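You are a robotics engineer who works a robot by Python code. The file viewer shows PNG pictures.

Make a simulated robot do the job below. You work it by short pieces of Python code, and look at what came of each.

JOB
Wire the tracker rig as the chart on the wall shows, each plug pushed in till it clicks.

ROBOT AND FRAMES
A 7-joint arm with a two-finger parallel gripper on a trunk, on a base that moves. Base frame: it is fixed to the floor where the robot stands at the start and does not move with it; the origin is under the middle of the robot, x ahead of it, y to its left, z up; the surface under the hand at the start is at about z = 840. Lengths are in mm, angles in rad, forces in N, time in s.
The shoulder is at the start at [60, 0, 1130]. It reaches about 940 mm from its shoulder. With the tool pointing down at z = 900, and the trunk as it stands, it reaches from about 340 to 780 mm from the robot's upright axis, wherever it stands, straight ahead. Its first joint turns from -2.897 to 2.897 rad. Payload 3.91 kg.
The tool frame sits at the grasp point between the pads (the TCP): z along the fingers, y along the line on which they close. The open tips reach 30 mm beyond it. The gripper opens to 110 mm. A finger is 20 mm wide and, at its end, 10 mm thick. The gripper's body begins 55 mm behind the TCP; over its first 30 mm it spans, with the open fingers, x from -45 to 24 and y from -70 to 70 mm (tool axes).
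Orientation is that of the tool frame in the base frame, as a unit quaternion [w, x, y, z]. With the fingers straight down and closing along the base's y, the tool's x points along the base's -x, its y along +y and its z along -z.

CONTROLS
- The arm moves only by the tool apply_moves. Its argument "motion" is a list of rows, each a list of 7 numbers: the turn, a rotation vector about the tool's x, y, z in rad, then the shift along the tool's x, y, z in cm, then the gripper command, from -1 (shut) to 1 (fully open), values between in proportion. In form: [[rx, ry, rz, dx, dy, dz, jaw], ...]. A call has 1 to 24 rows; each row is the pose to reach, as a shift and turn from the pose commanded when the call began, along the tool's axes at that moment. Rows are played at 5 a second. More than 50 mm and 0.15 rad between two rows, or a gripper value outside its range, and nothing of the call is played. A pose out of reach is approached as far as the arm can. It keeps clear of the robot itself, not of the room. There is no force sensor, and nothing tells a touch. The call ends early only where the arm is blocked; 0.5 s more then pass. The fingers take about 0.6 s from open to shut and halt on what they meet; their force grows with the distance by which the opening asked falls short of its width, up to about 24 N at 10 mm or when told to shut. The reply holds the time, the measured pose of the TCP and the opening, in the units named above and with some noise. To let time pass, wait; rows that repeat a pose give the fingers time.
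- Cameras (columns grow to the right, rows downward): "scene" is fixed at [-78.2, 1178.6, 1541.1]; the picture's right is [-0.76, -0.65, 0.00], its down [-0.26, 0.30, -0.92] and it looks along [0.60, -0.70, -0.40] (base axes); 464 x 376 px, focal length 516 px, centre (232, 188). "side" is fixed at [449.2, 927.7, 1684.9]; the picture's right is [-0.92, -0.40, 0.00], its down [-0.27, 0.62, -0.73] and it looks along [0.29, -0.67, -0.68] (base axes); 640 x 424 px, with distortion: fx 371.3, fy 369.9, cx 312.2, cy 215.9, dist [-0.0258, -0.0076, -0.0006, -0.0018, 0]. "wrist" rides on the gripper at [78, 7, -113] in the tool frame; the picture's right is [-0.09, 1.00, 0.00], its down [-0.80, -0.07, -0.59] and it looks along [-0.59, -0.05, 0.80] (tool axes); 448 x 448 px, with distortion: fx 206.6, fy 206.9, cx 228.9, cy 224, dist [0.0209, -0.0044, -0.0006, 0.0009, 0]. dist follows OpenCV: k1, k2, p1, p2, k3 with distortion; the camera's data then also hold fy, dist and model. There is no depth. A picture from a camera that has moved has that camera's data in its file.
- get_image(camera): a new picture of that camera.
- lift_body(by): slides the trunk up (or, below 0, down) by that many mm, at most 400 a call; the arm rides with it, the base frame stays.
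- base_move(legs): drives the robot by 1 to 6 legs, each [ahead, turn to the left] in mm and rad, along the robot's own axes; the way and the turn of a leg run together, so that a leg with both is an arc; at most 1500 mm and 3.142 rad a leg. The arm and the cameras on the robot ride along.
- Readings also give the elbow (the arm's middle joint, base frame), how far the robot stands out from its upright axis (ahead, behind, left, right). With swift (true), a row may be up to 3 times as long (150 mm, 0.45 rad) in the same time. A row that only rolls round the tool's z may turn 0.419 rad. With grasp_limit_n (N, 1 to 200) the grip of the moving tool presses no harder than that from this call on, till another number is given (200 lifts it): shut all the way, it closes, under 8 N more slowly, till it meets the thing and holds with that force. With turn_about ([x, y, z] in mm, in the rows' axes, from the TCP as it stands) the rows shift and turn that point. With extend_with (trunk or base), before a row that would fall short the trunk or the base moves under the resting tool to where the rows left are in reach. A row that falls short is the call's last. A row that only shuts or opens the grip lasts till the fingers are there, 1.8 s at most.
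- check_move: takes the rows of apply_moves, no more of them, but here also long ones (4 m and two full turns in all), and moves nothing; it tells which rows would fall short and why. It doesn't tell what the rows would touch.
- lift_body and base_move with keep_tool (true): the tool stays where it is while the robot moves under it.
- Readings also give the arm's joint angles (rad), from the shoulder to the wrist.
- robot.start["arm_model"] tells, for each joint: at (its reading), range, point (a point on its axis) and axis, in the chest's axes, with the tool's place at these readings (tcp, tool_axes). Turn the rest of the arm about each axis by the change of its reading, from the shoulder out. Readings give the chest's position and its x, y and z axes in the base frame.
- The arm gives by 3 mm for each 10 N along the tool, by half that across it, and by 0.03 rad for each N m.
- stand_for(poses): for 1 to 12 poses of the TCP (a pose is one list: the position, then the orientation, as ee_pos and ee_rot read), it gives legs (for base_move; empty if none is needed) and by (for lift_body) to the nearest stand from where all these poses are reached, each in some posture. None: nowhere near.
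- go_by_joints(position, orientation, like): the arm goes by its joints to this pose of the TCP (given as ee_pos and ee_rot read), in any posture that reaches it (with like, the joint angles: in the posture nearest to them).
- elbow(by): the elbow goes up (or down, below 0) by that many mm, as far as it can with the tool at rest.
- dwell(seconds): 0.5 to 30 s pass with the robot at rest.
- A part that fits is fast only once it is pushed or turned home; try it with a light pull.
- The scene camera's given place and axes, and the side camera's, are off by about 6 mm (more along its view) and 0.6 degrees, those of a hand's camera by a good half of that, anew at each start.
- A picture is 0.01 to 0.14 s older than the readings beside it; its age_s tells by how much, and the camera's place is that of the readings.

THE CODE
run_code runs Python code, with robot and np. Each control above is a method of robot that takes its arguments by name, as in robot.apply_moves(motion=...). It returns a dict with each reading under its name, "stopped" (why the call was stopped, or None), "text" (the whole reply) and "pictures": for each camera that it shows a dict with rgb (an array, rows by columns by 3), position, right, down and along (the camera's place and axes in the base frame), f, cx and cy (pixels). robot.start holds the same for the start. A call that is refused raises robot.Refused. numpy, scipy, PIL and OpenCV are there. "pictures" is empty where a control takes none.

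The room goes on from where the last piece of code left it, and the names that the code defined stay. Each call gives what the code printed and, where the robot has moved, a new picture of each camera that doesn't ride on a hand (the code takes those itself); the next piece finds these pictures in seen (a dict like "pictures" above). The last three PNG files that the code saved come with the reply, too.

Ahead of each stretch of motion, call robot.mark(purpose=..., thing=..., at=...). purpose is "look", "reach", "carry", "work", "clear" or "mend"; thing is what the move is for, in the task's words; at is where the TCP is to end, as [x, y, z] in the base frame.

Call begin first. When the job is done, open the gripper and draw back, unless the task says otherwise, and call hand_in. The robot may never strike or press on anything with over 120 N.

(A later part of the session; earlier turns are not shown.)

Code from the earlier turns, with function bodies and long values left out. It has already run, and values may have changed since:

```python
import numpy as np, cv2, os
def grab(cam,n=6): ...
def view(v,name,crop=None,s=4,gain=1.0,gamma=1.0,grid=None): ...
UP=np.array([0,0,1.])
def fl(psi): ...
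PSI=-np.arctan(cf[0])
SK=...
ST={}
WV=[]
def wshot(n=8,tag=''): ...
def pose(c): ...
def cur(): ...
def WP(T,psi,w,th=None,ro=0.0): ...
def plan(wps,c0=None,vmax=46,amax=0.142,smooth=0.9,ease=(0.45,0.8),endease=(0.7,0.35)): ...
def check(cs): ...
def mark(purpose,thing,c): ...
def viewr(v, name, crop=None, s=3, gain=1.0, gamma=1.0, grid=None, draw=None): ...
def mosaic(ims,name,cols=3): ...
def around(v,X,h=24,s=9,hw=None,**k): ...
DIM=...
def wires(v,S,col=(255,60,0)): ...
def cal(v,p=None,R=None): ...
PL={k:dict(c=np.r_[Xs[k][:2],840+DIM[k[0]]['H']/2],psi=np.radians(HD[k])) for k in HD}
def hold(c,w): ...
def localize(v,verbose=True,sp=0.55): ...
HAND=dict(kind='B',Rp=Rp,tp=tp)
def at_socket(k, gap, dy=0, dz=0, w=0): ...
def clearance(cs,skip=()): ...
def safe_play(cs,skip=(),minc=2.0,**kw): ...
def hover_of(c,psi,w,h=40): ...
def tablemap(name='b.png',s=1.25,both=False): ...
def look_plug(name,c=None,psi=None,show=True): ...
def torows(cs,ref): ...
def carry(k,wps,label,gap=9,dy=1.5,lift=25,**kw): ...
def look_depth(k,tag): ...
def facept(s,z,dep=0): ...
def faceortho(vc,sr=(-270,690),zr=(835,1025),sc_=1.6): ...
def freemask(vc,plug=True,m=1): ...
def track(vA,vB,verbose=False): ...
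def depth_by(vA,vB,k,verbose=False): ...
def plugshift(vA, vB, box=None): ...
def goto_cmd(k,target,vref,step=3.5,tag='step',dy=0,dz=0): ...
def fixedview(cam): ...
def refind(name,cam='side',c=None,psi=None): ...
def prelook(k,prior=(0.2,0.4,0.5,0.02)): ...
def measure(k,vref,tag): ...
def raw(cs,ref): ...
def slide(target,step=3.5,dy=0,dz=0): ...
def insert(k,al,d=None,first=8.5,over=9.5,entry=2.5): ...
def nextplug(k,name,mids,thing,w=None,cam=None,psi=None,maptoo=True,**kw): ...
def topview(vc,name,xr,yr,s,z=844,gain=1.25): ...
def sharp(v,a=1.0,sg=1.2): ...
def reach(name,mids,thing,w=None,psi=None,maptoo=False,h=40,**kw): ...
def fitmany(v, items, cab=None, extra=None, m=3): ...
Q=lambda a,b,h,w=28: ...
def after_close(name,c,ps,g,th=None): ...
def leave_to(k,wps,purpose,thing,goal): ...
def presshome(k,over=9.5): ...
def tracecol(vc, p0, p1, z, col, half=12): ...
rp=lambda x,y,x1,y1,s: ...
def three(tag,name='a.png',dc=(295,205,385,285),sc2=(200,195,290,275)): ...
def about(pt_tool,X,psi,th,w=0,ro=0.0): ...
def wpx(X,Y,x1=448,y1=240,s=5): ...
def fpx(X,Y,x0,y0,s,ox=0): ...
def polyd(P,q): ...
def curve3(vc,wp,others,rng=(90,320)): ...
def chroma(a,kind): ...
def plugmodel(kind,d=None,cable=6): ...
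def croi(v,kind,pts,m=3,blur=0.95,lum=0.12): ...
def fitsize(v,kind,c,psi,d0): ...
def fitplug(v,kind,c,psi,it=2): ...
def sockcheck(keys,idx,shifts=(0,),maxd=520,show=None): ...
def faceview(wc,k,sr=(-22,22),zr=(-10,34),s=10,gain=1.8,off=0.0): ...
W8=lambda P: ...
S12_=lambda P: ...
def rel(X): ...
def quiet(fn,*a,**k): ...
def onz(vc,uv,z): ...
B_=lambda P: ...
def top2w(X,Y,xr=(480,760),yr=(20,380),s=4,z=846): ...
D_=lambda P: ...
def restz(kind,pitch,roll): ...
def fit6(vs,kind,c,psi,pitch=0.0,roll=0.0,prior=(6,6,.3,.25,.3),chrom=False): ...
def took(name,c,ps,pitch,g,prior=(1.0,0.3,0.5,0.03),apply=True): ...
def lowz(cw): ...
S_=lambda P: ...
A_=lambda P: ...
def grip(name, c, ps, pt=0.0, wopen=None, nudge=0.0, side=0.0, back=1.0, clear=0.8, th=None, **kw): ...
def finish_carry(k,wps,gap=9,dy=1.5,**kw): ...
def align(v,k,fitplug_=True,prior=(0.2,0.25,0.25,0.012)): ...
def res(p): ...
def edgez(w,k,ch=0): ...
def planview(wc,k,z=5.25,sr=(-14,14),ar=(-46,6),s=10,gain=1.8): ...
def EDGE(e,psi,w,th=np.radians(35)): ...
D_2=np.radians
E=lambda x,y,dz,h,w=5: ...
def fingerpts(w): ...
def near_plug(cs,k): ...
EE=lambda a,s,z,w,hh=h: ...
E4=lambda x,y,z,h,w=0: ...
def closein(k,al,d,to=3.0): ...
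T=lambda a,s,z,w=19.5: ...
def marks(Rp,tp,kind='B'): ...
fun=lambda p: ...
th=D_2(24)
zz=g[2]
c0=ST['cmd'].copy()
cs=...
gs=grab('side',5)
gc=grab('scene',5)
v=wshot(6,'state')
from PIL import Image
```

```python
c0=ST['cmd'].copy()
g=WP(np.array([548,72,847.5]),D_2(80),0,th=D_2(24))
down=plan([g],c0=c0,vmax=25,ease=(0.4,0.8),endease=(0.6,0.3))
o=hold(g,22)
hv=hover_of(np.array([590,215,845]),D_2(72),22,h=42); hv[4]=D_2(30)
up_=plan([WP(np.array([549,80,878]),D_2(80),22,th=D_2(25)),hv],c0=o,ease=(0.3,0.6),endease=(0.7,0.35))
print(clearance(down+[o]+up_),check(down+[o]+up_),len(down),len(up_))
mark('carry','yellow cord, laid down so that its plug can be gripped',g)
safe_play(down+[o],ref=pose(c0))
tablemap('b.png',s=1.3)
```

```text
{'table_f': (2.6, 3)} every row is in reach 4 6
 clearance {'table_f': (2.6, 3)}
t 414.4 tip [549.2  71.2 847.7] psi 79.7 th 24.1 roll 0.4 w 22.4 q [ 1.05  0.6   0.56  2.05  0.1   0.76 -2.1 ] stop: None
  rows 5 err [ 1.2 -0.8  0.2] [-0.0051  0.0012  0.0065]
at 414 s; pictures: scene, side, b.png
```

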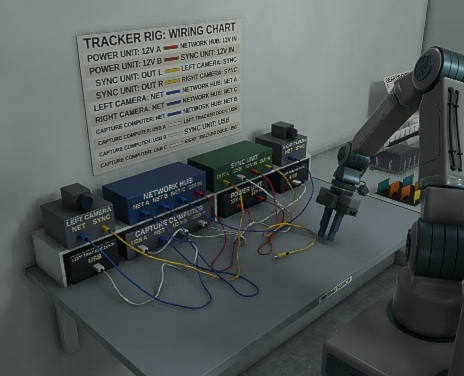

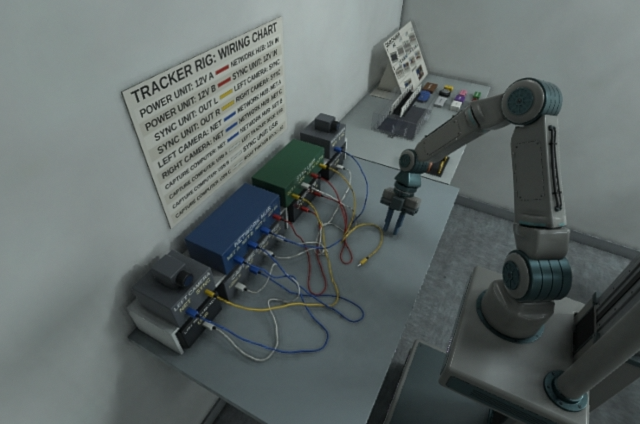

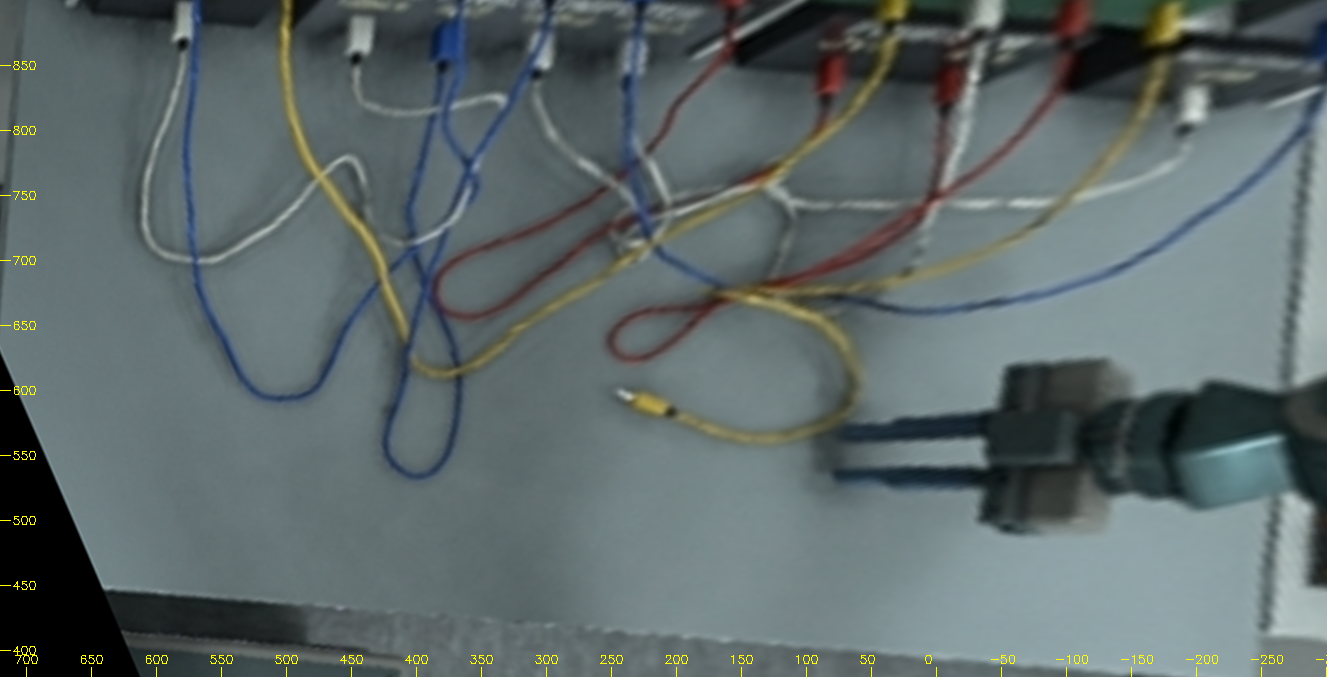

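```python
v=wshot(6,'released')
a=np.array(Image.fromarray(v['rgb']).resize((896,896),Image.LANCZOS))
Image.fromarray(a).save('a.png')
print(refind('Y1b','side',c=np.array([589,217,845]),psi=D_2(70)) if 'Y1b' in PL else PL.keys())
```

```text
Y1b by side [589.8 221.  845.8] psi 66.9 e 3.1 moved [0.8 4.  0. ]
(array([589.8456077 , 220.98475804, 845.75505958]), np.float64(1.1671397140937374))
at 414 s; pictures: a.png
```

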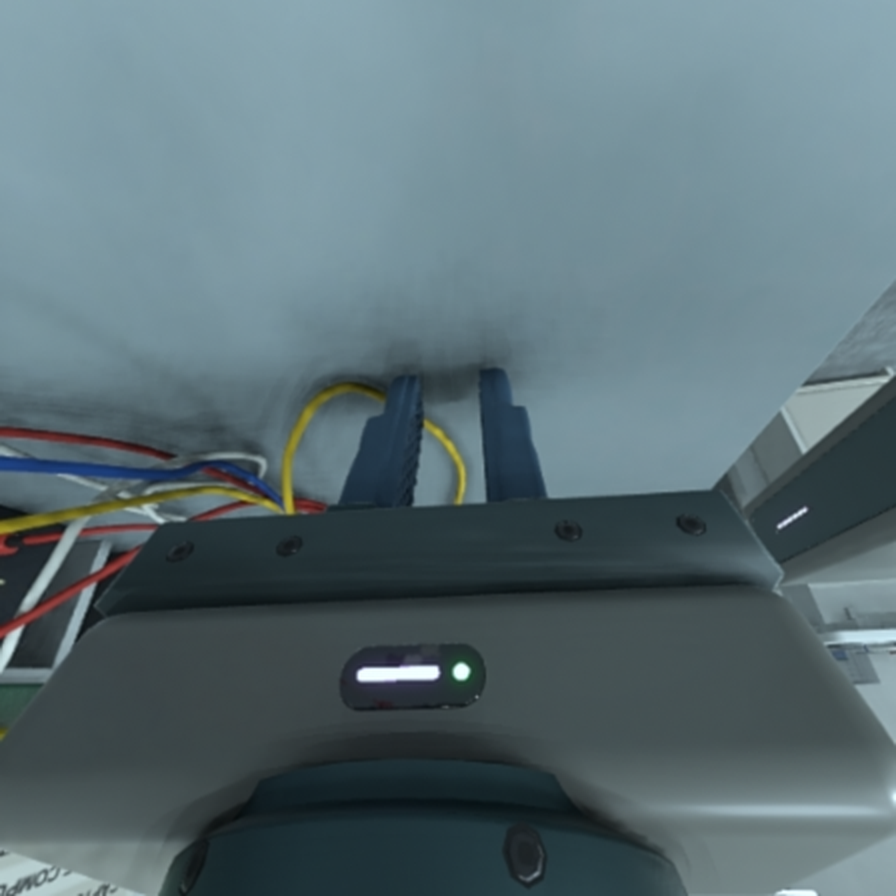

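```python
c0=ST['cmd'].copy()
pc=PL['Y1b']['c']; ps=PL['Y1b']['psi']
hv=hover_of(pc,ps,21,h=36); hv[4]=D_2(30)
cs=plan([WP(np.array([548,72,878]),D_2(79),22,th=D_2(25)),WP(np.array([562,130,890]),D_2(74),21,th=D_2(27)),hv],c0=c0,ease=(0.35,0.7),endease=(0.7,0.35),smooth=0.5)
ST['thing']='yellow cable plug for RIGHT CAMERA SYNC'
mark('reach',ST['thing'],WP(np.r_[pc[:2],846],ps,21,th=D_2(30)))
safe_play(cs,ref=pose(c0))
v=look_plug('Y1b')
vc=cal(v)
c,ps,pt,ro,m=fit6([vc],'Y',PL['Y1b']['c'],PL['Y1b']['psi'],pitch=-0.02,prior=(6,6,.3,.25,.05),chrom=True)
mosaic([around(vc,c,25,10,gain=1.2),around(vc,c,25,10,gain=1.2,draw=wires(vc,m))],'b.png',2)
```

```text
clearance {'table_f': (16.3, 0)}
t 416.1 tip [586.5 211.5 883.7] psi 66.8 th 30.2 roll 0.2 w 21.1 q [ 0.96  0.48  0.74  2.24  0.41  0.56 -1.88] stop: None
  rows 6 err [ 0.6 -0.3  0.9] [-0.0009  0.0029  0.0044]
Y1b [588.9 217.8 845.8] psi 68.3 e 5.7 moved [-0.9 -3.1  0. ] socket obs 0
[588.7 217.6 845.9] psi/pitch/roll [68.4 -0.2  2. ] e 5.5 [0.12 0.15 0.   0.01 0.04]
at 416 s; pictures: scene, side, a.png, b.png
```

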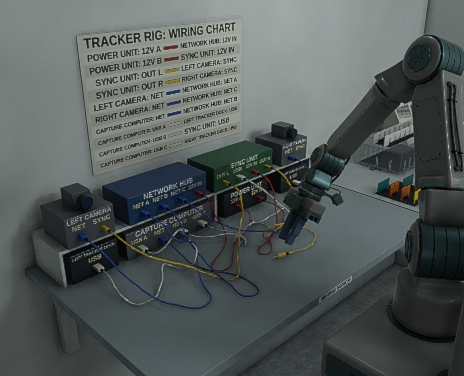

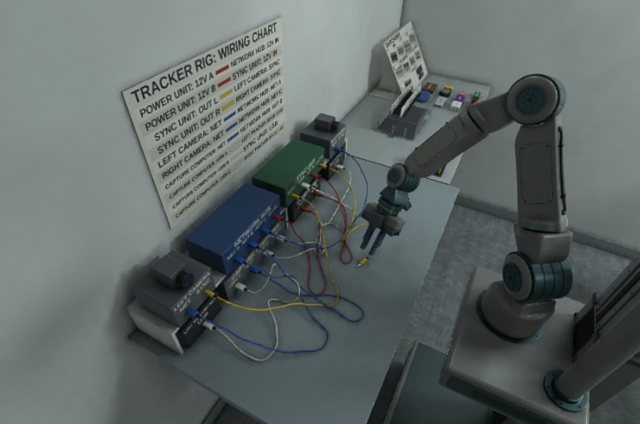

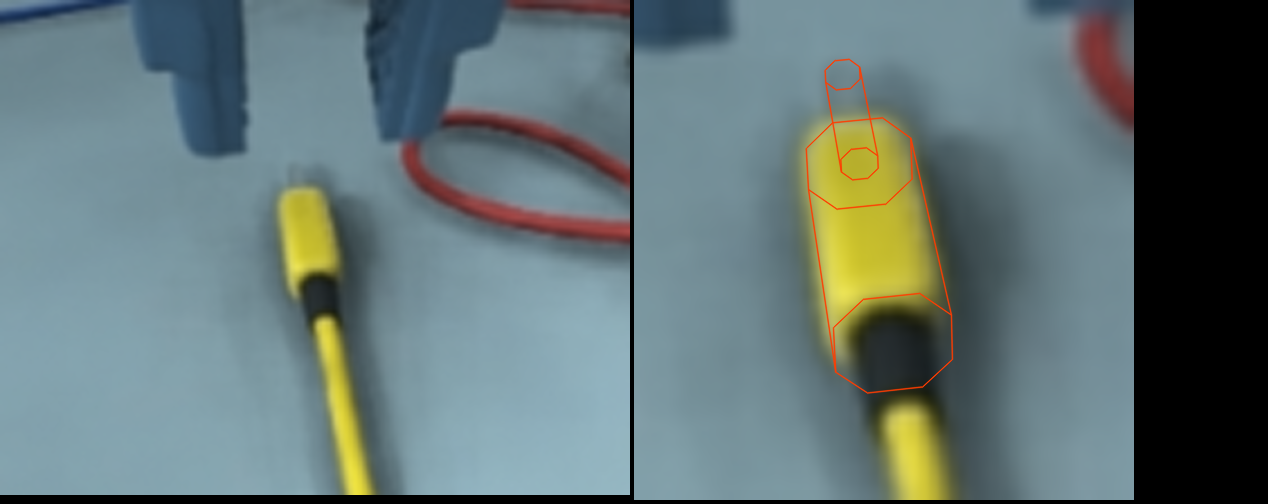

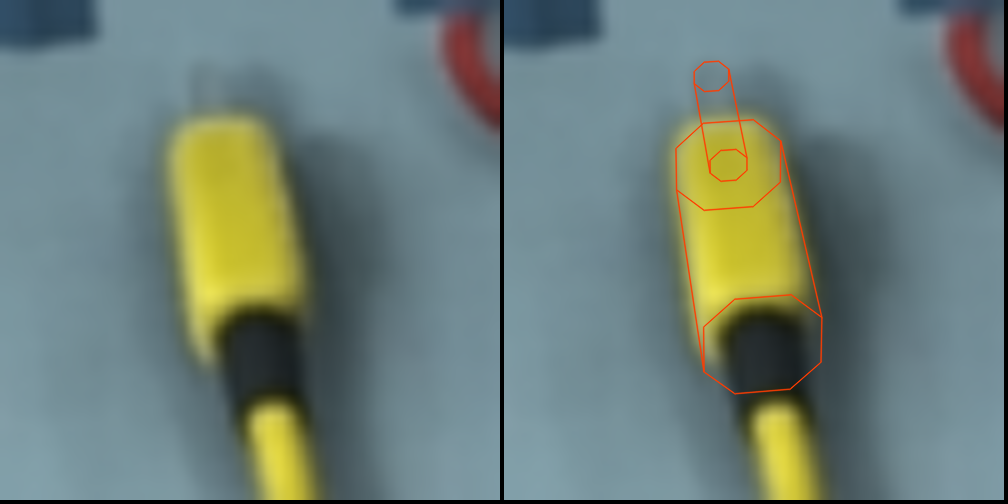

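```python
a=topview(vc,None,(540,680),(150,300),6,z=843)
fp,lp=fl(ps)
def px(X): return (int((300-X[1])*6),int((680-X[0])*6))
a=np.ascontiguousarray(a)
for s_ in (1,-1):
    pts=[c+fp*u+lp*s_*w_ for u,w_ in ((-12,10.5),(12,10.5),(12,20.5),(-12,20.5))]
    cv2.polylines(a,[np.array([px(p) for p in pts])],True,(0,255,0),1)
Image.fromarray(a).save('a.png')
```

```text
at 416 s; pictures: a.png
```

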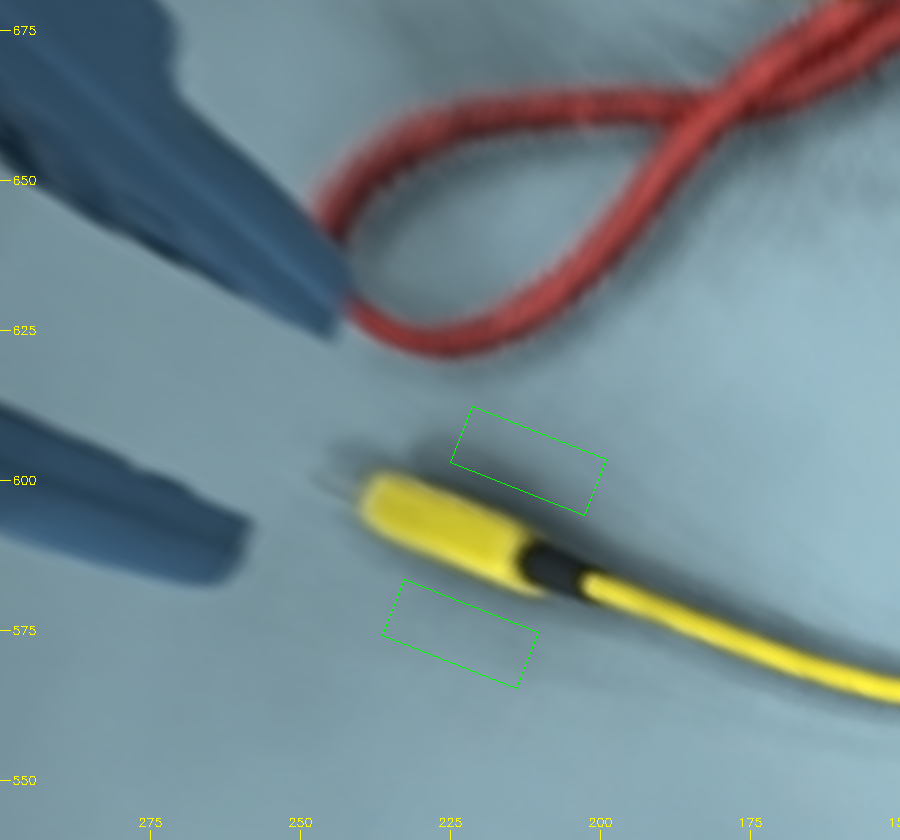

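```python
v=grip('Y1b',c,ps,pt,wopen=21,clear=0.3,back=0.8,th=D_2(30),prior=(1.0,0.3,0.4,0.02),apply=False)
print(ST['w'],HAND['tp'])
```

```text
clearance {'table_f': (0.3, 5)}
t 417.6 tip [587.9 216.5 846.5] psi 68.5 th 29.9 roll 0.1 w 9.3 q [ 0.91  0.58  0.7   2.24  0.36  0.47 -1.9 ] stop: None
  rows 6 err [-0.5 -0.3  0.4] [ 0.0023 -0.0015  0.0016]
 tp [-0.92  0.   30.97] tilt to plug 30.1
 in hand d(along,across,up,pitch) [ 0.01   0.559 -0.178 -0.005] sd [0.549 0.092 0.303 0.01 ] e 8.2
9.3 [-0.9158472  0.        30.972079 ]
at 418 s; pictures: scene, side, a.png
```

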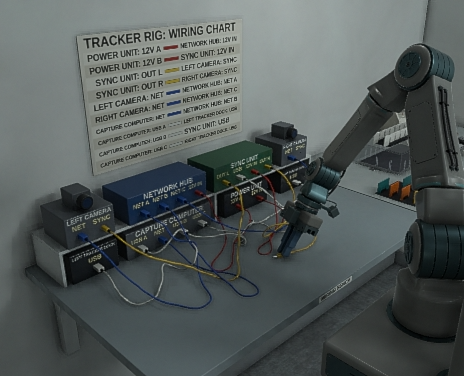

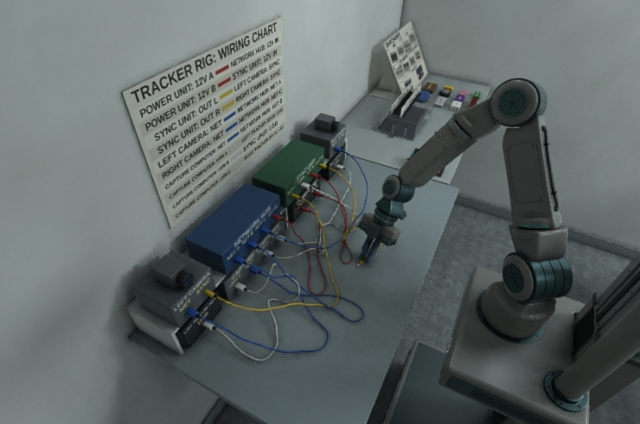

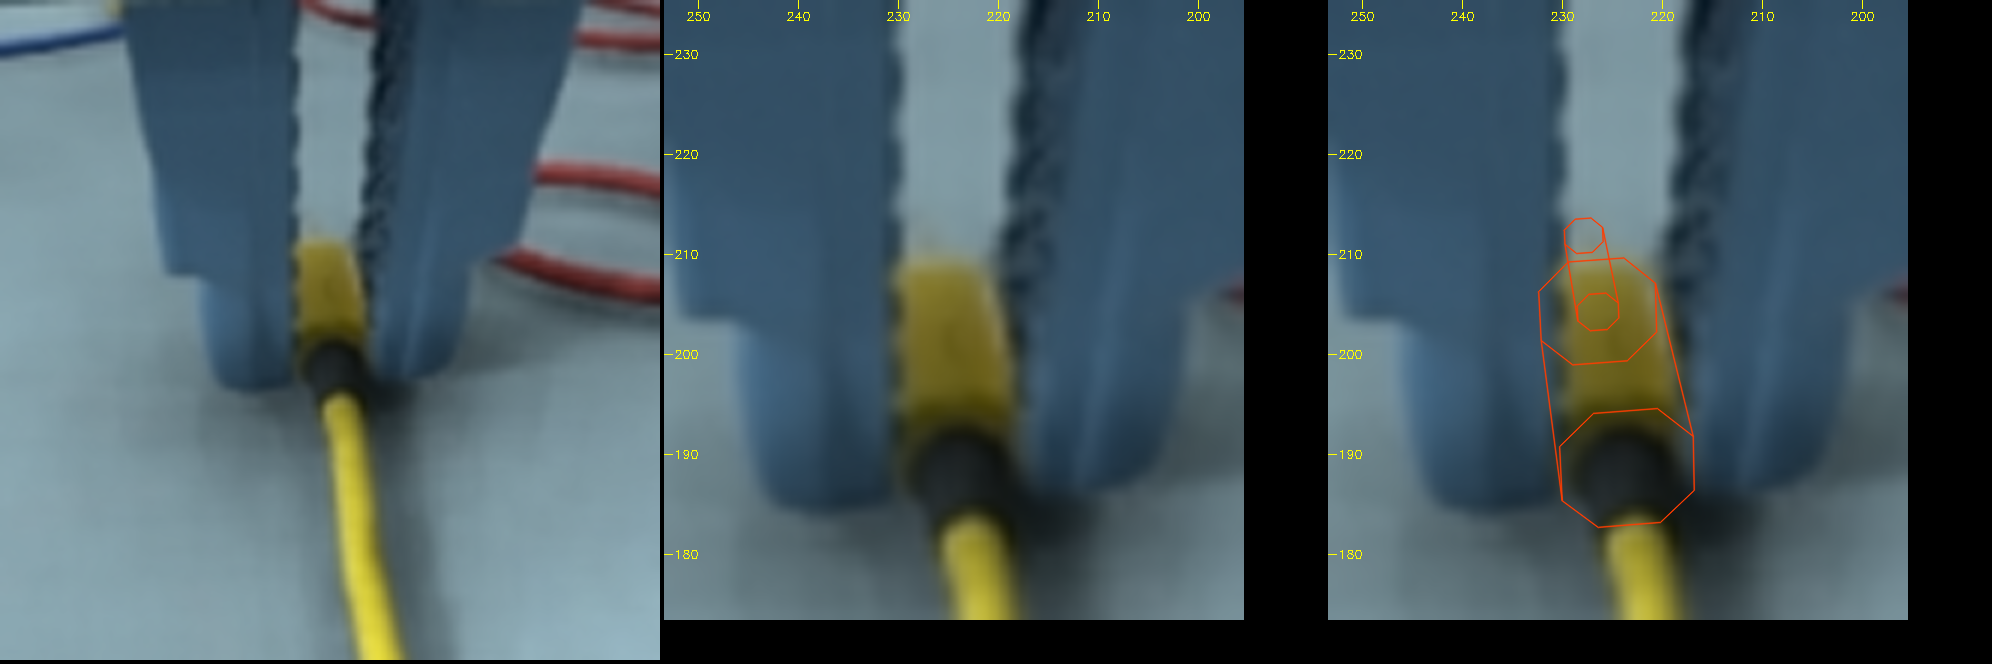

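```python
k='RCsync'
pre=at_socket(k,8); print(pre)
th=pre[4]
wps=[WP(np.array([585,150,925]),D_2(48),0,th=th),WP(np.array([600,20,975]),D_2(20),0,th=th),WP(np.array([655,-135,998]),PSI,0,th=th),WP(np.array([728,-188,985]),PSI,0,th=th)]
c0=cur()
cs=plan([np.r_[c0[:3]+UP*20,c0[3:]]]+wps+[at_socket(k,26,dy=1.5,dz=2),at_socket(k,8,dy=1.5)],ease=(0.35,0.7),endease=(0.55,0.25))
print(len(cs),clearance(cs),check(cs))
```

```text
[ 7.84614716e+02 -1.93598105e+02  9.63676316e+02 -8.29660844e-02
  5.25819829e-01  0.00000000e+00  0.00000000e+00]
15 {'table_f': (14.5, 0)} every row is in reach
at 418 s; pictures: scene, side
```

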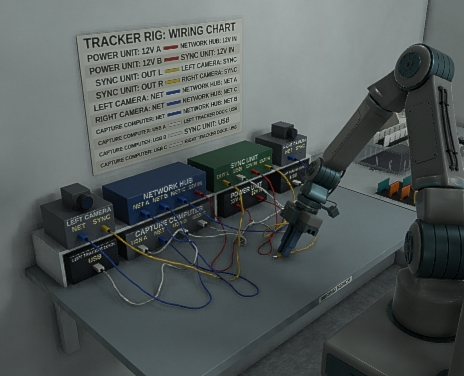

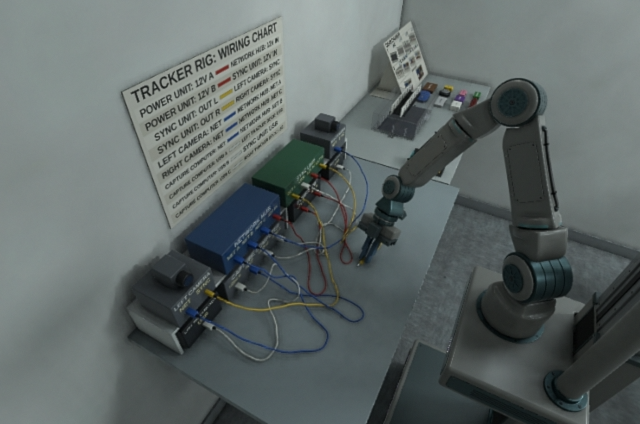

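```python
al=carry('RCsync',wps,ST['thing'],lift=20,gap=8)
tablemap('b.png',s=1.3)
```

```text
clearance {'table_f': (14.5, 0)}
t 421.2 tip [ 784.1 -192.1  964.2] psi -4.9 th 30.0 roll 0.0 w 9.3 q [ 0.76  0.84  0.18  1.09  0.24  0.8  -0.79] stop: None
  rows 15 err [-0.7  0.   0.6] [-0.002  -0.0014  0.    ]
pre RCsync | 
 plug px since grip (array([-0.22, -1.95]), 0.66) | socket d(y,z) [-0.69  0.59] e 2.8 px 62
 socket-tip (ahead,left,up): map [ 7.82 -0.84 -0.83] picture [ 7.82 -1.53 -0.25]
 elbow [403.7, 33.0, 1253.8]
at 421 s; pictures: scene, side, a.png, b.png
```

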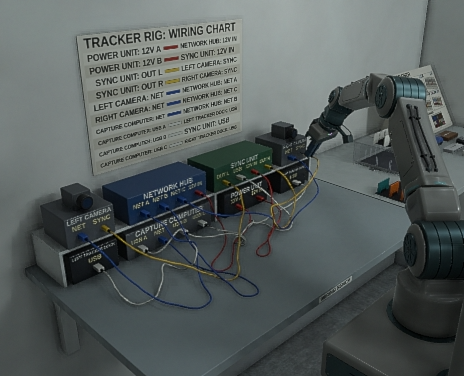

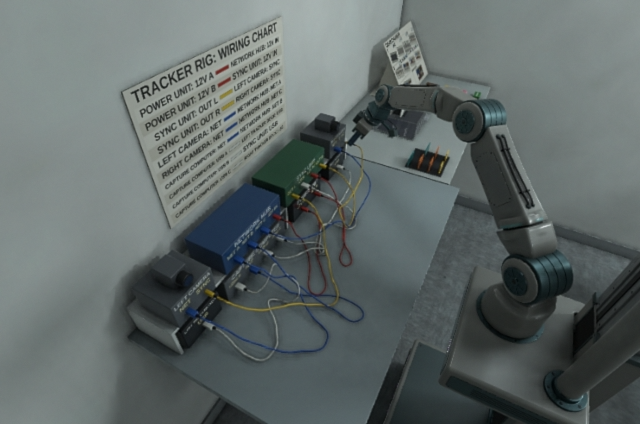

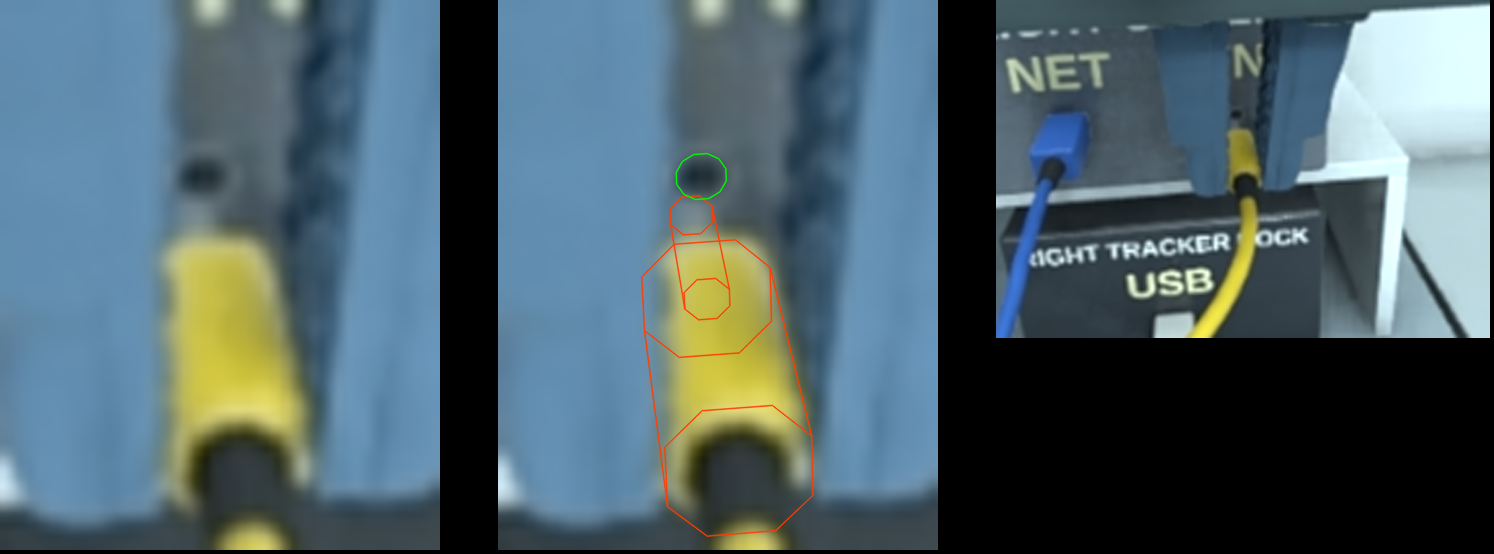

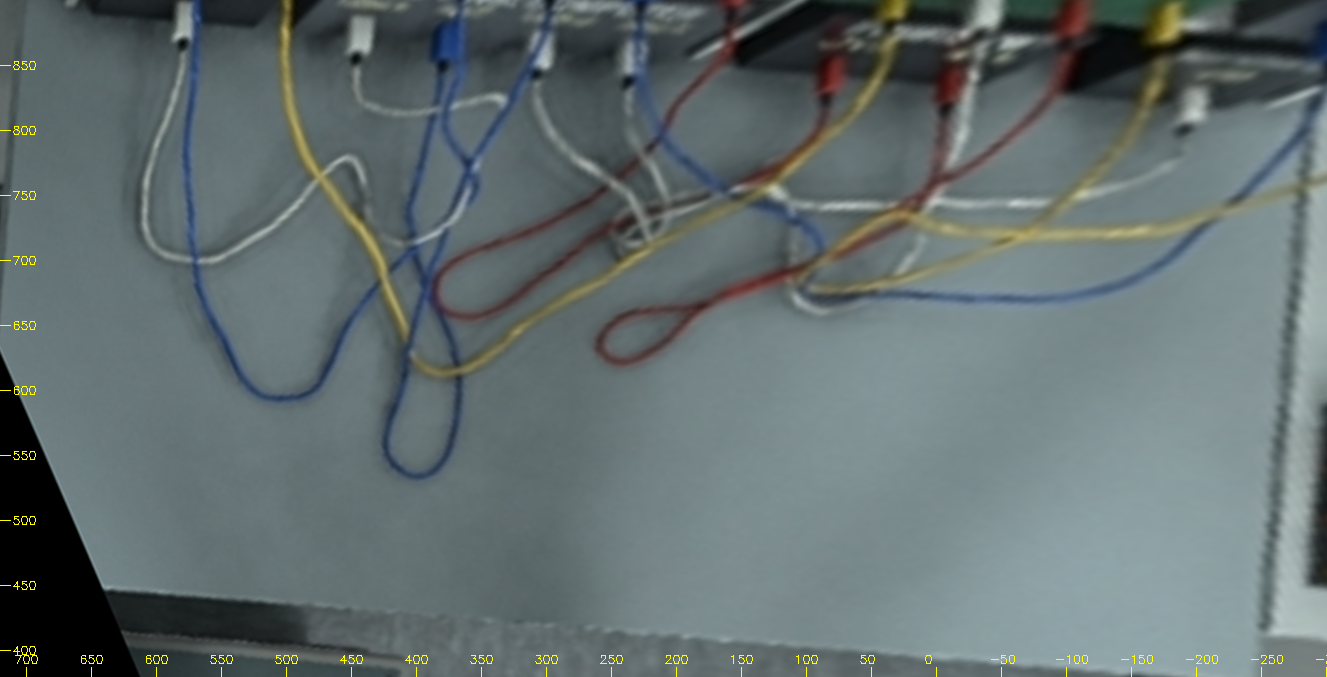

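```python
mark('work',ST['thing'],at_socket(k,-DIM['Y']['tl']))
al=closein(k,al,(7.8,-1.3,0.0),to=3.0)
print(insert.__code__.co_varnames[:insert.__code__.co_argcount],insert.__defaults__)
```

```text
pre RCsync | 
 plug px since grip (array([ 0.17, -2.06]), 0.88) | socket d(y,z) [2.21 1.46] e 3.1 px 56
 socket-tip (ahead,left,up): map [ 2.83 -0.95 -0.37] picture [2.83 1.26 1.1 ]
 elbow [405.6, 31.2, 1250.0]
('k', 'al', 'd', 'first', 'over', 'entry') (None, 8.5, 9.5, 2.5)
at 422 s; pictures: scene, side, a.png
```

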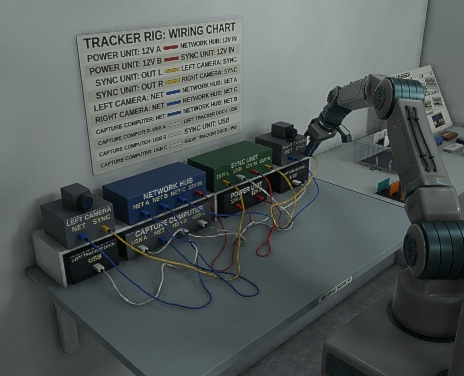

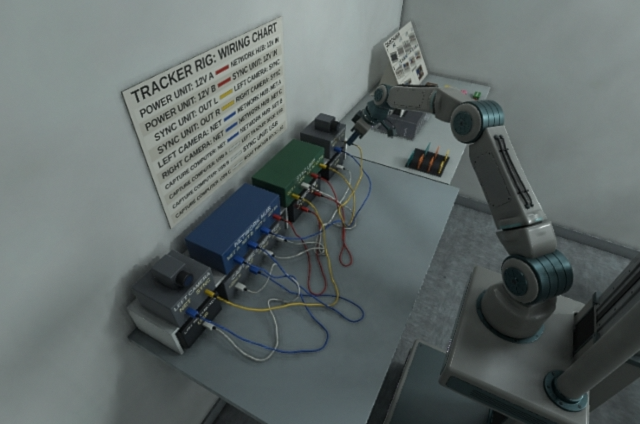

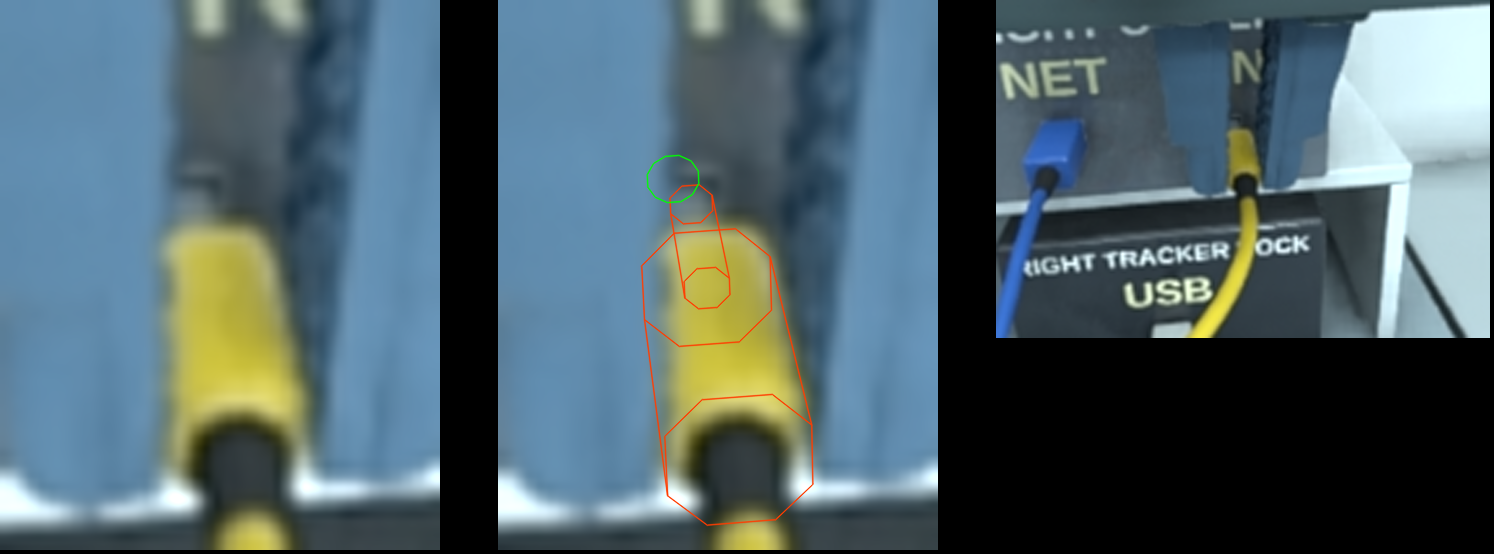

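```python
v1,v2=WV[-2],WV[-1]; print(v1['tag'],v2['tag'])
c1,c2=cal(v1),cal(v2)
s=10
A=faceview(c1,k,sr=(-20,90),zr=(-10,40),s=s,gain=1.2); B=faceview(c2,k,sr=(-20,90),zr=(-10,40),s=s,gain=1.2)
Image.fromarray(np.vstack([A,B])).save('a.png')
```

```text
pre RCsync pre RCsync
at 422 s; pictures: a.png
```

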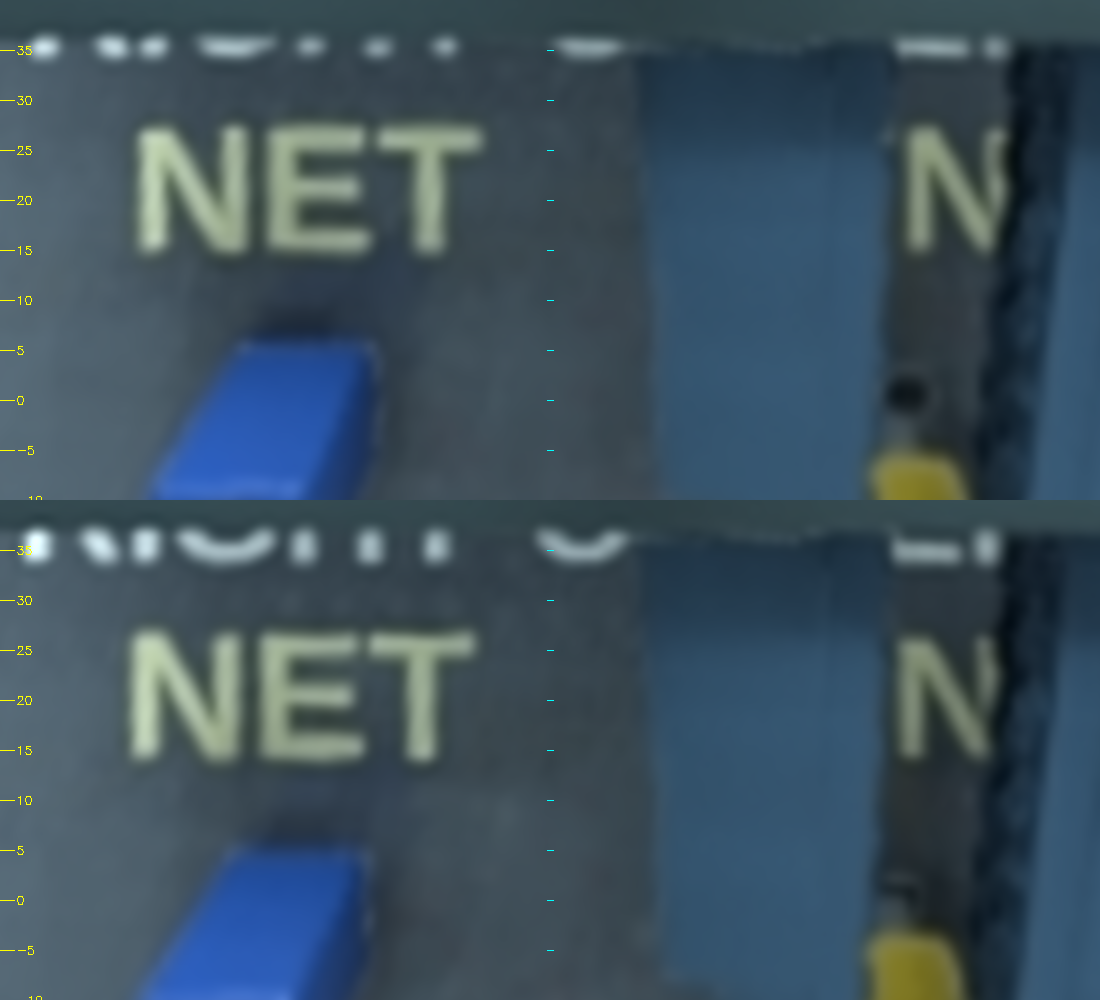

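```python
n0=len(WV)
res=insert('RCsync',al,d=(2.83,-0.8,0.1),first=7.5,over=8.0,entry=3.0)
for w in WV[n0:]: print(w['tag'],edgez(w,k,0))
```

```text
correction [ 2.83 -0.8   0.1 ]
 in cmd 7.5 depth 4.72 (of 14.5) lag 2.8 left 0.31 up 0.50 | read [-5.3  0.8 -1.1] [ 3. -6.  3.] plug px [-0.09 -0.03] 0.15 w 9.3 
 home cmd 22.0 depth 10.91 (of 14.5) lag 11.1 left 0.02 up 0.35 | read [-11.6  -0.2   1.4] [  3. -22.   4.] plug px [-0.15 -0.16] 0.15 w 9.3 
 pull cmd 9.0 depth 10.86 (of 14.5) lag -1.8 left 0.09 up 0.35 | read [ 1.6 -0.8 -0.5] [ 1.  3. -3.] plug px [-0.19 -0.2 ] 0.17 w 9.3 
 CHECK IT
in RCsync (np.float64(1.46), np.float64(14.44), np.float64(-12.98))
home RCsync (np.float64(3.89), np.float64(14.58), np.float64(-10.69))
pull RCsync (np.float64(3.55), np.float64(14.44), np.float64(-10.89))
at 426 s; pictures: scene, side, a.png
```

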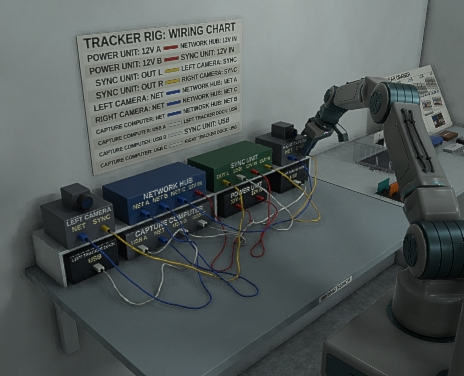

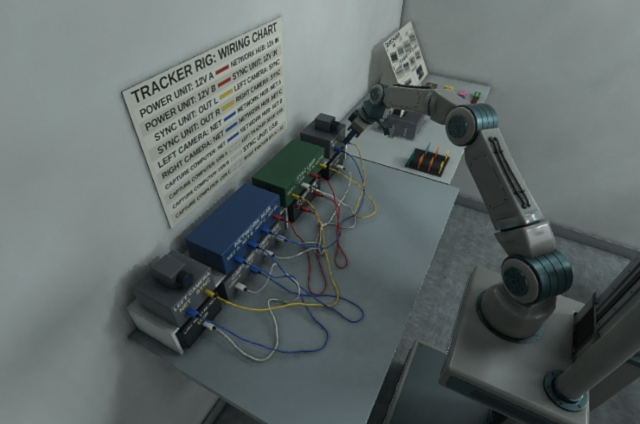

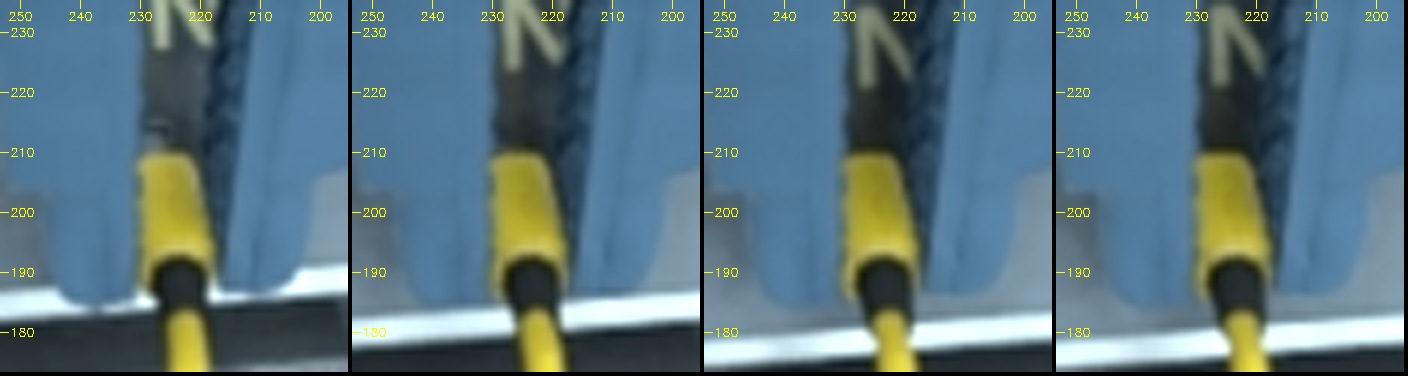

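```python
ims=[]
for kk in ('SL','SR','LCsync','RCsync'):
    for w in WV:
        if w['tag'] in ('in '+kk,'home '+kk,'pull '+kk):
            print(w['tag'],[float(x) for x in edgez(w,kk,0)])
    w=[w for w in WV if w['tag']=='pull '+kk][-1]
    ims.append(planview(cal(w),kk,z=4.95))
mosaic(ims,'a.png',4)
```

```text
in SL [2.19, 16.35, -14.16]
home SL [5.21, 15.32, -10.11]
pull SL [5.08, 13.78, -8.7]
Traceback (most recent call last):
  File "code249", line 7, in <module>
    ims.append(planview(cal(w),kk,z=4.95))
               ~~~~~~~~^^^^^^^^^^^^^^^^^^
  File "code175", line 5, in planview
    X=SK[k]+z*UP+S.ravel()[:,None]*l+A.ravel()[:,None]*f; uv=proj(wc,X)
                                     ~~~~~~~~~~~~~~~~~^~
TypeError: unsupported operand type(s) for *: 'float' and 'function'
at 426 s; pictures: none, as the robot has not moved
```

```python
f,l=fl(PSI)
ims=[]
for kk in ('SL','SR','LCsync','RCsync'):
    for w in WV:
        if w['tag'] in ('in '+kk,'home '+kk,'pull '+kk):
            print(w['tag'],[float(x) for x in edgez(w,kk,0)])
    w=[w for w in WV if w['tag']=='pull '+kk][-1]
    ims.append(planview(cal(w),kk,z=4.95))
mosaic(ims,'a.png',4)
```

```text
in SL [2.19, 16.35, -14.16]
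home SL [5.21, 15.32, -10.11]
pull SL [5.08, 13.78, -8.7]
in SR [1.72, 15.09, -13.37]
home SR [4.04, 14.92, -10.89]
pull SR [3.75, 15.15, -11.4]
in LCsync [1.66, 14.72, -13.07]
home LCsync [4.19, 14.7, -10.51]
pull LCsync [3.87, 14.82, -10.96]
in RCsync [1.46, 14.44, -12.98]
home RCsync [3.89, 14.58, -10.69]
pull RCsync [3.55, 14.44, -10.89]
at 426 s; pictures: a.png
```

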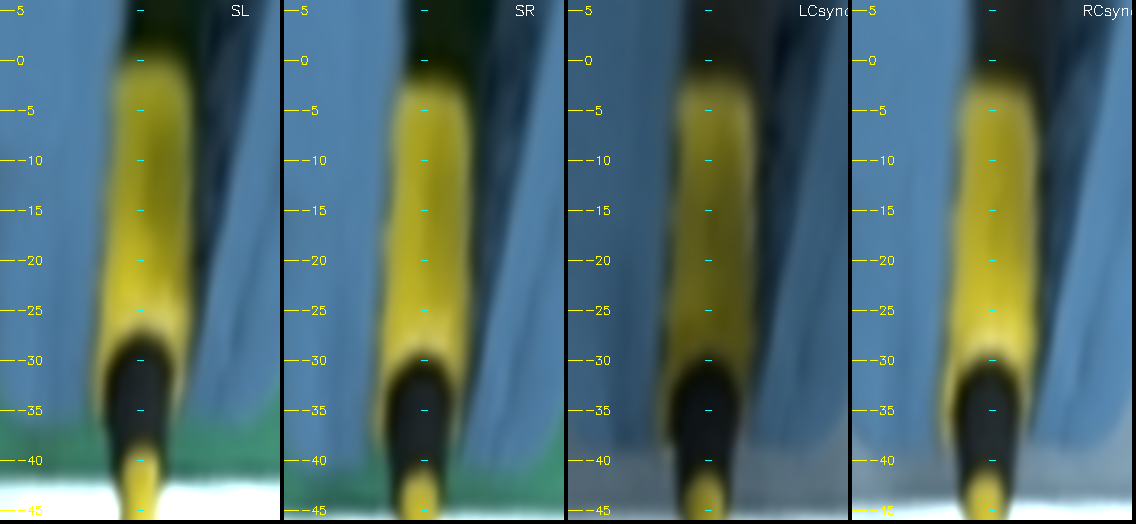

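```python
end=WP(np.array([640,-40,1070]),PSI,70,th=D_2(30))
mid=WP(np.array([752,-125,1012]),PSI,40,th=D_2(30))
r=leave_to('RCsync',[mid],'clear',ST['thing'],end)
v=wshot(14,'after RCsync'); v['obs']={}; localize(v); vc=cal(v)
ims=[around(vc,SK[kk]-12*f,28,9,gain=1.5) for kk in ('RCsync','RCnet','SR')]
mosaic(ims,'a.png',3)
Image.fromarray(v['rgb'][::-1,::-1]).resize((1120,1120),Image.LANCZOS).save('b.png')
```

```text
clearance {'rig': (12.7, 0), 'RCnet': (17.8, 1)} every row is in reach
t 427.2 tip [ 803.4 -195.8  963.2] psi -4.8 th 30.3 roll -0.2 w 24.0 q [ 0.73  0.9   0.18  1.    0.23  0.84 -0.76] stop: None
  rows 2 err [-0.3 -0.7 -0.9] [-0.0011  0.0032 -0.0042]
t 428.8 tip [ 749.7 -125.  1011. ] psi -4.8 th 30.4 roll -0.1 w 39.9 q [ 0.75  0.6   0.21  1.4   0.26  0.72 -0.76] stop: None
  rows 5 err [-2.3 -0.  -1. ] [-0.0006  0.0072 -0.0022]
at 429 s; pictures: scene, side, a.png, b.png
```

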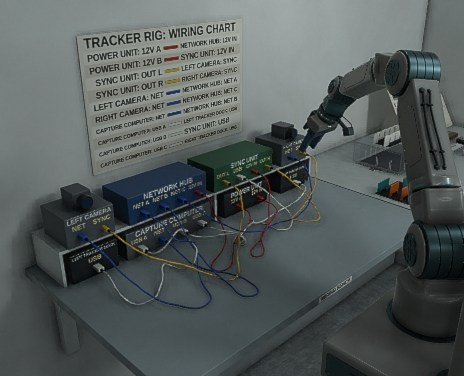

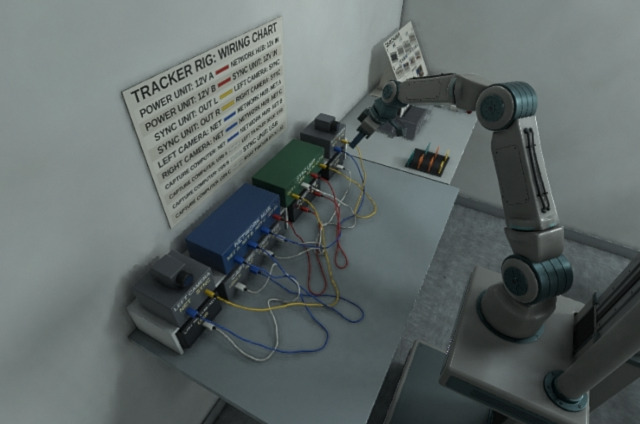

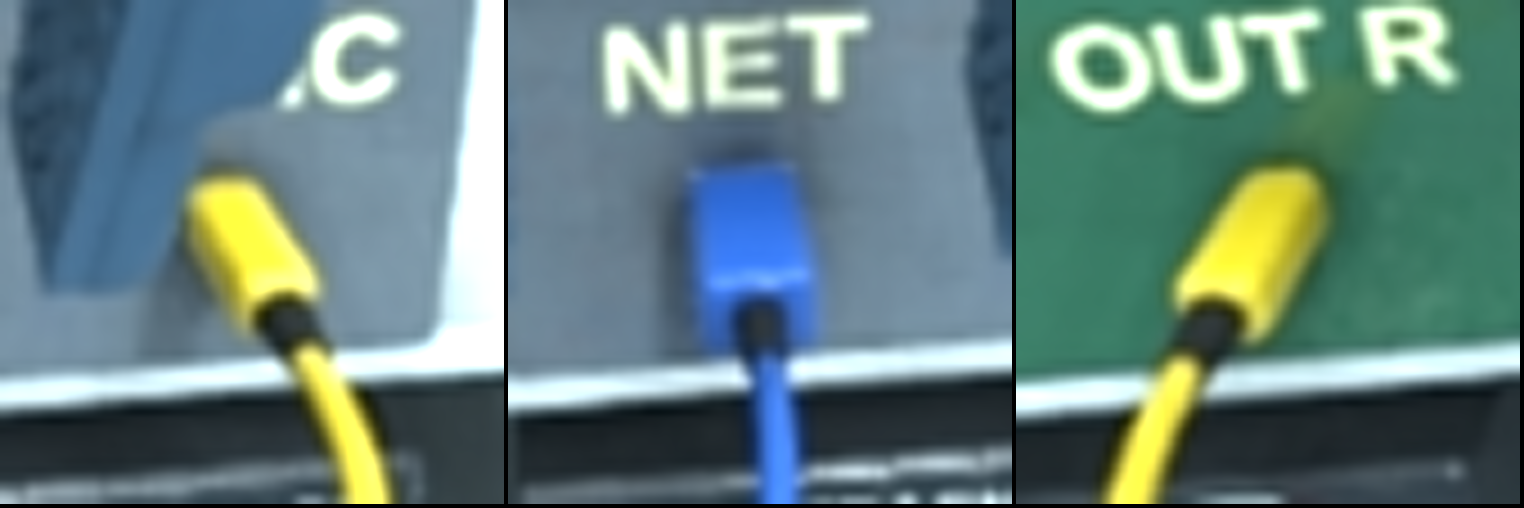

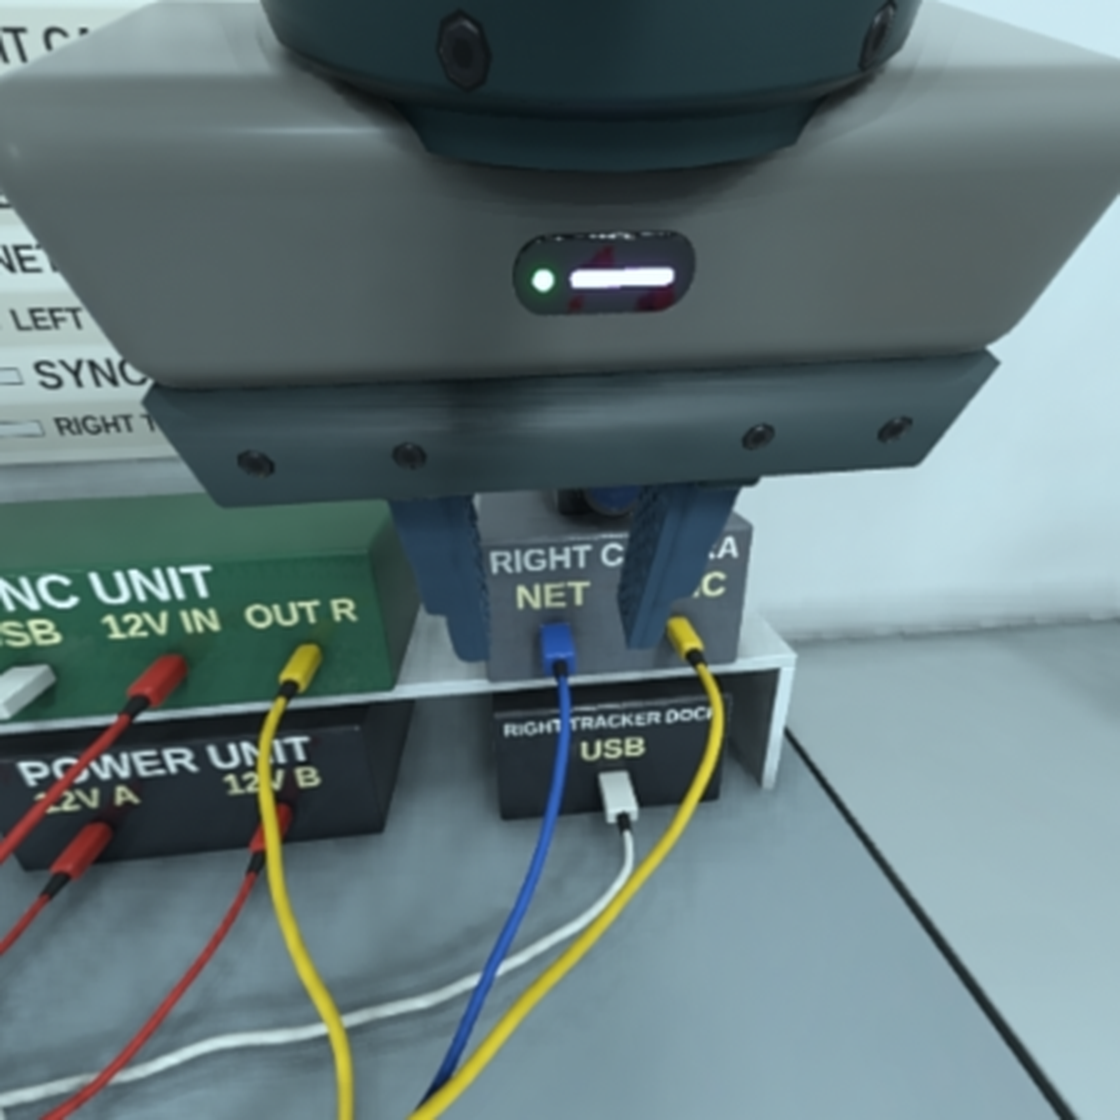

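```python
c0=ST['cmd'].copy()
end=WP(np.array([615,150,1045]),PSI,110,th=D_2(33))
mark('clear','tracker rig',end)
cs=plan([WP(np.array([690,-50,1040]),PSI,70,th=D_2(31)),end],c0=c0,ease=(0.4,0.8))
safe_play(cs,ref=pose(c0))
v=wshot(14,'final'); v['obs']={}; localize(v); vc=cal(v)
Image.fromarray(v['rgb'][::-1,::-1][180:]).resize((1792,1072),Image.LANCZOS).save('a.png')
tablemap('b.png',s=1.3)
g=grab('scene',8); Image.fromarray(np.clip(g['f32'][20:310,20:340]*1.4,0,255).astype(np.uint8)).resize((1600,1450),Image.LANCZOS).save('c.png')
```

```text
clearance {}
t 430.9 tip [ 612.9  149.8 1044.5] psi -4.8 th 32.9 roll -0.0 w 109.9 q [ 0.64 -0.1   0.38  2.27  0.41  0.43 -0.57] stop: None
  rows 9 err [-2.1 -0.2 -0.5] [-0.0006 -0.0015 -0.0004]
at 431 s; pictures: scene, side, a.png, b.png, c.png
```

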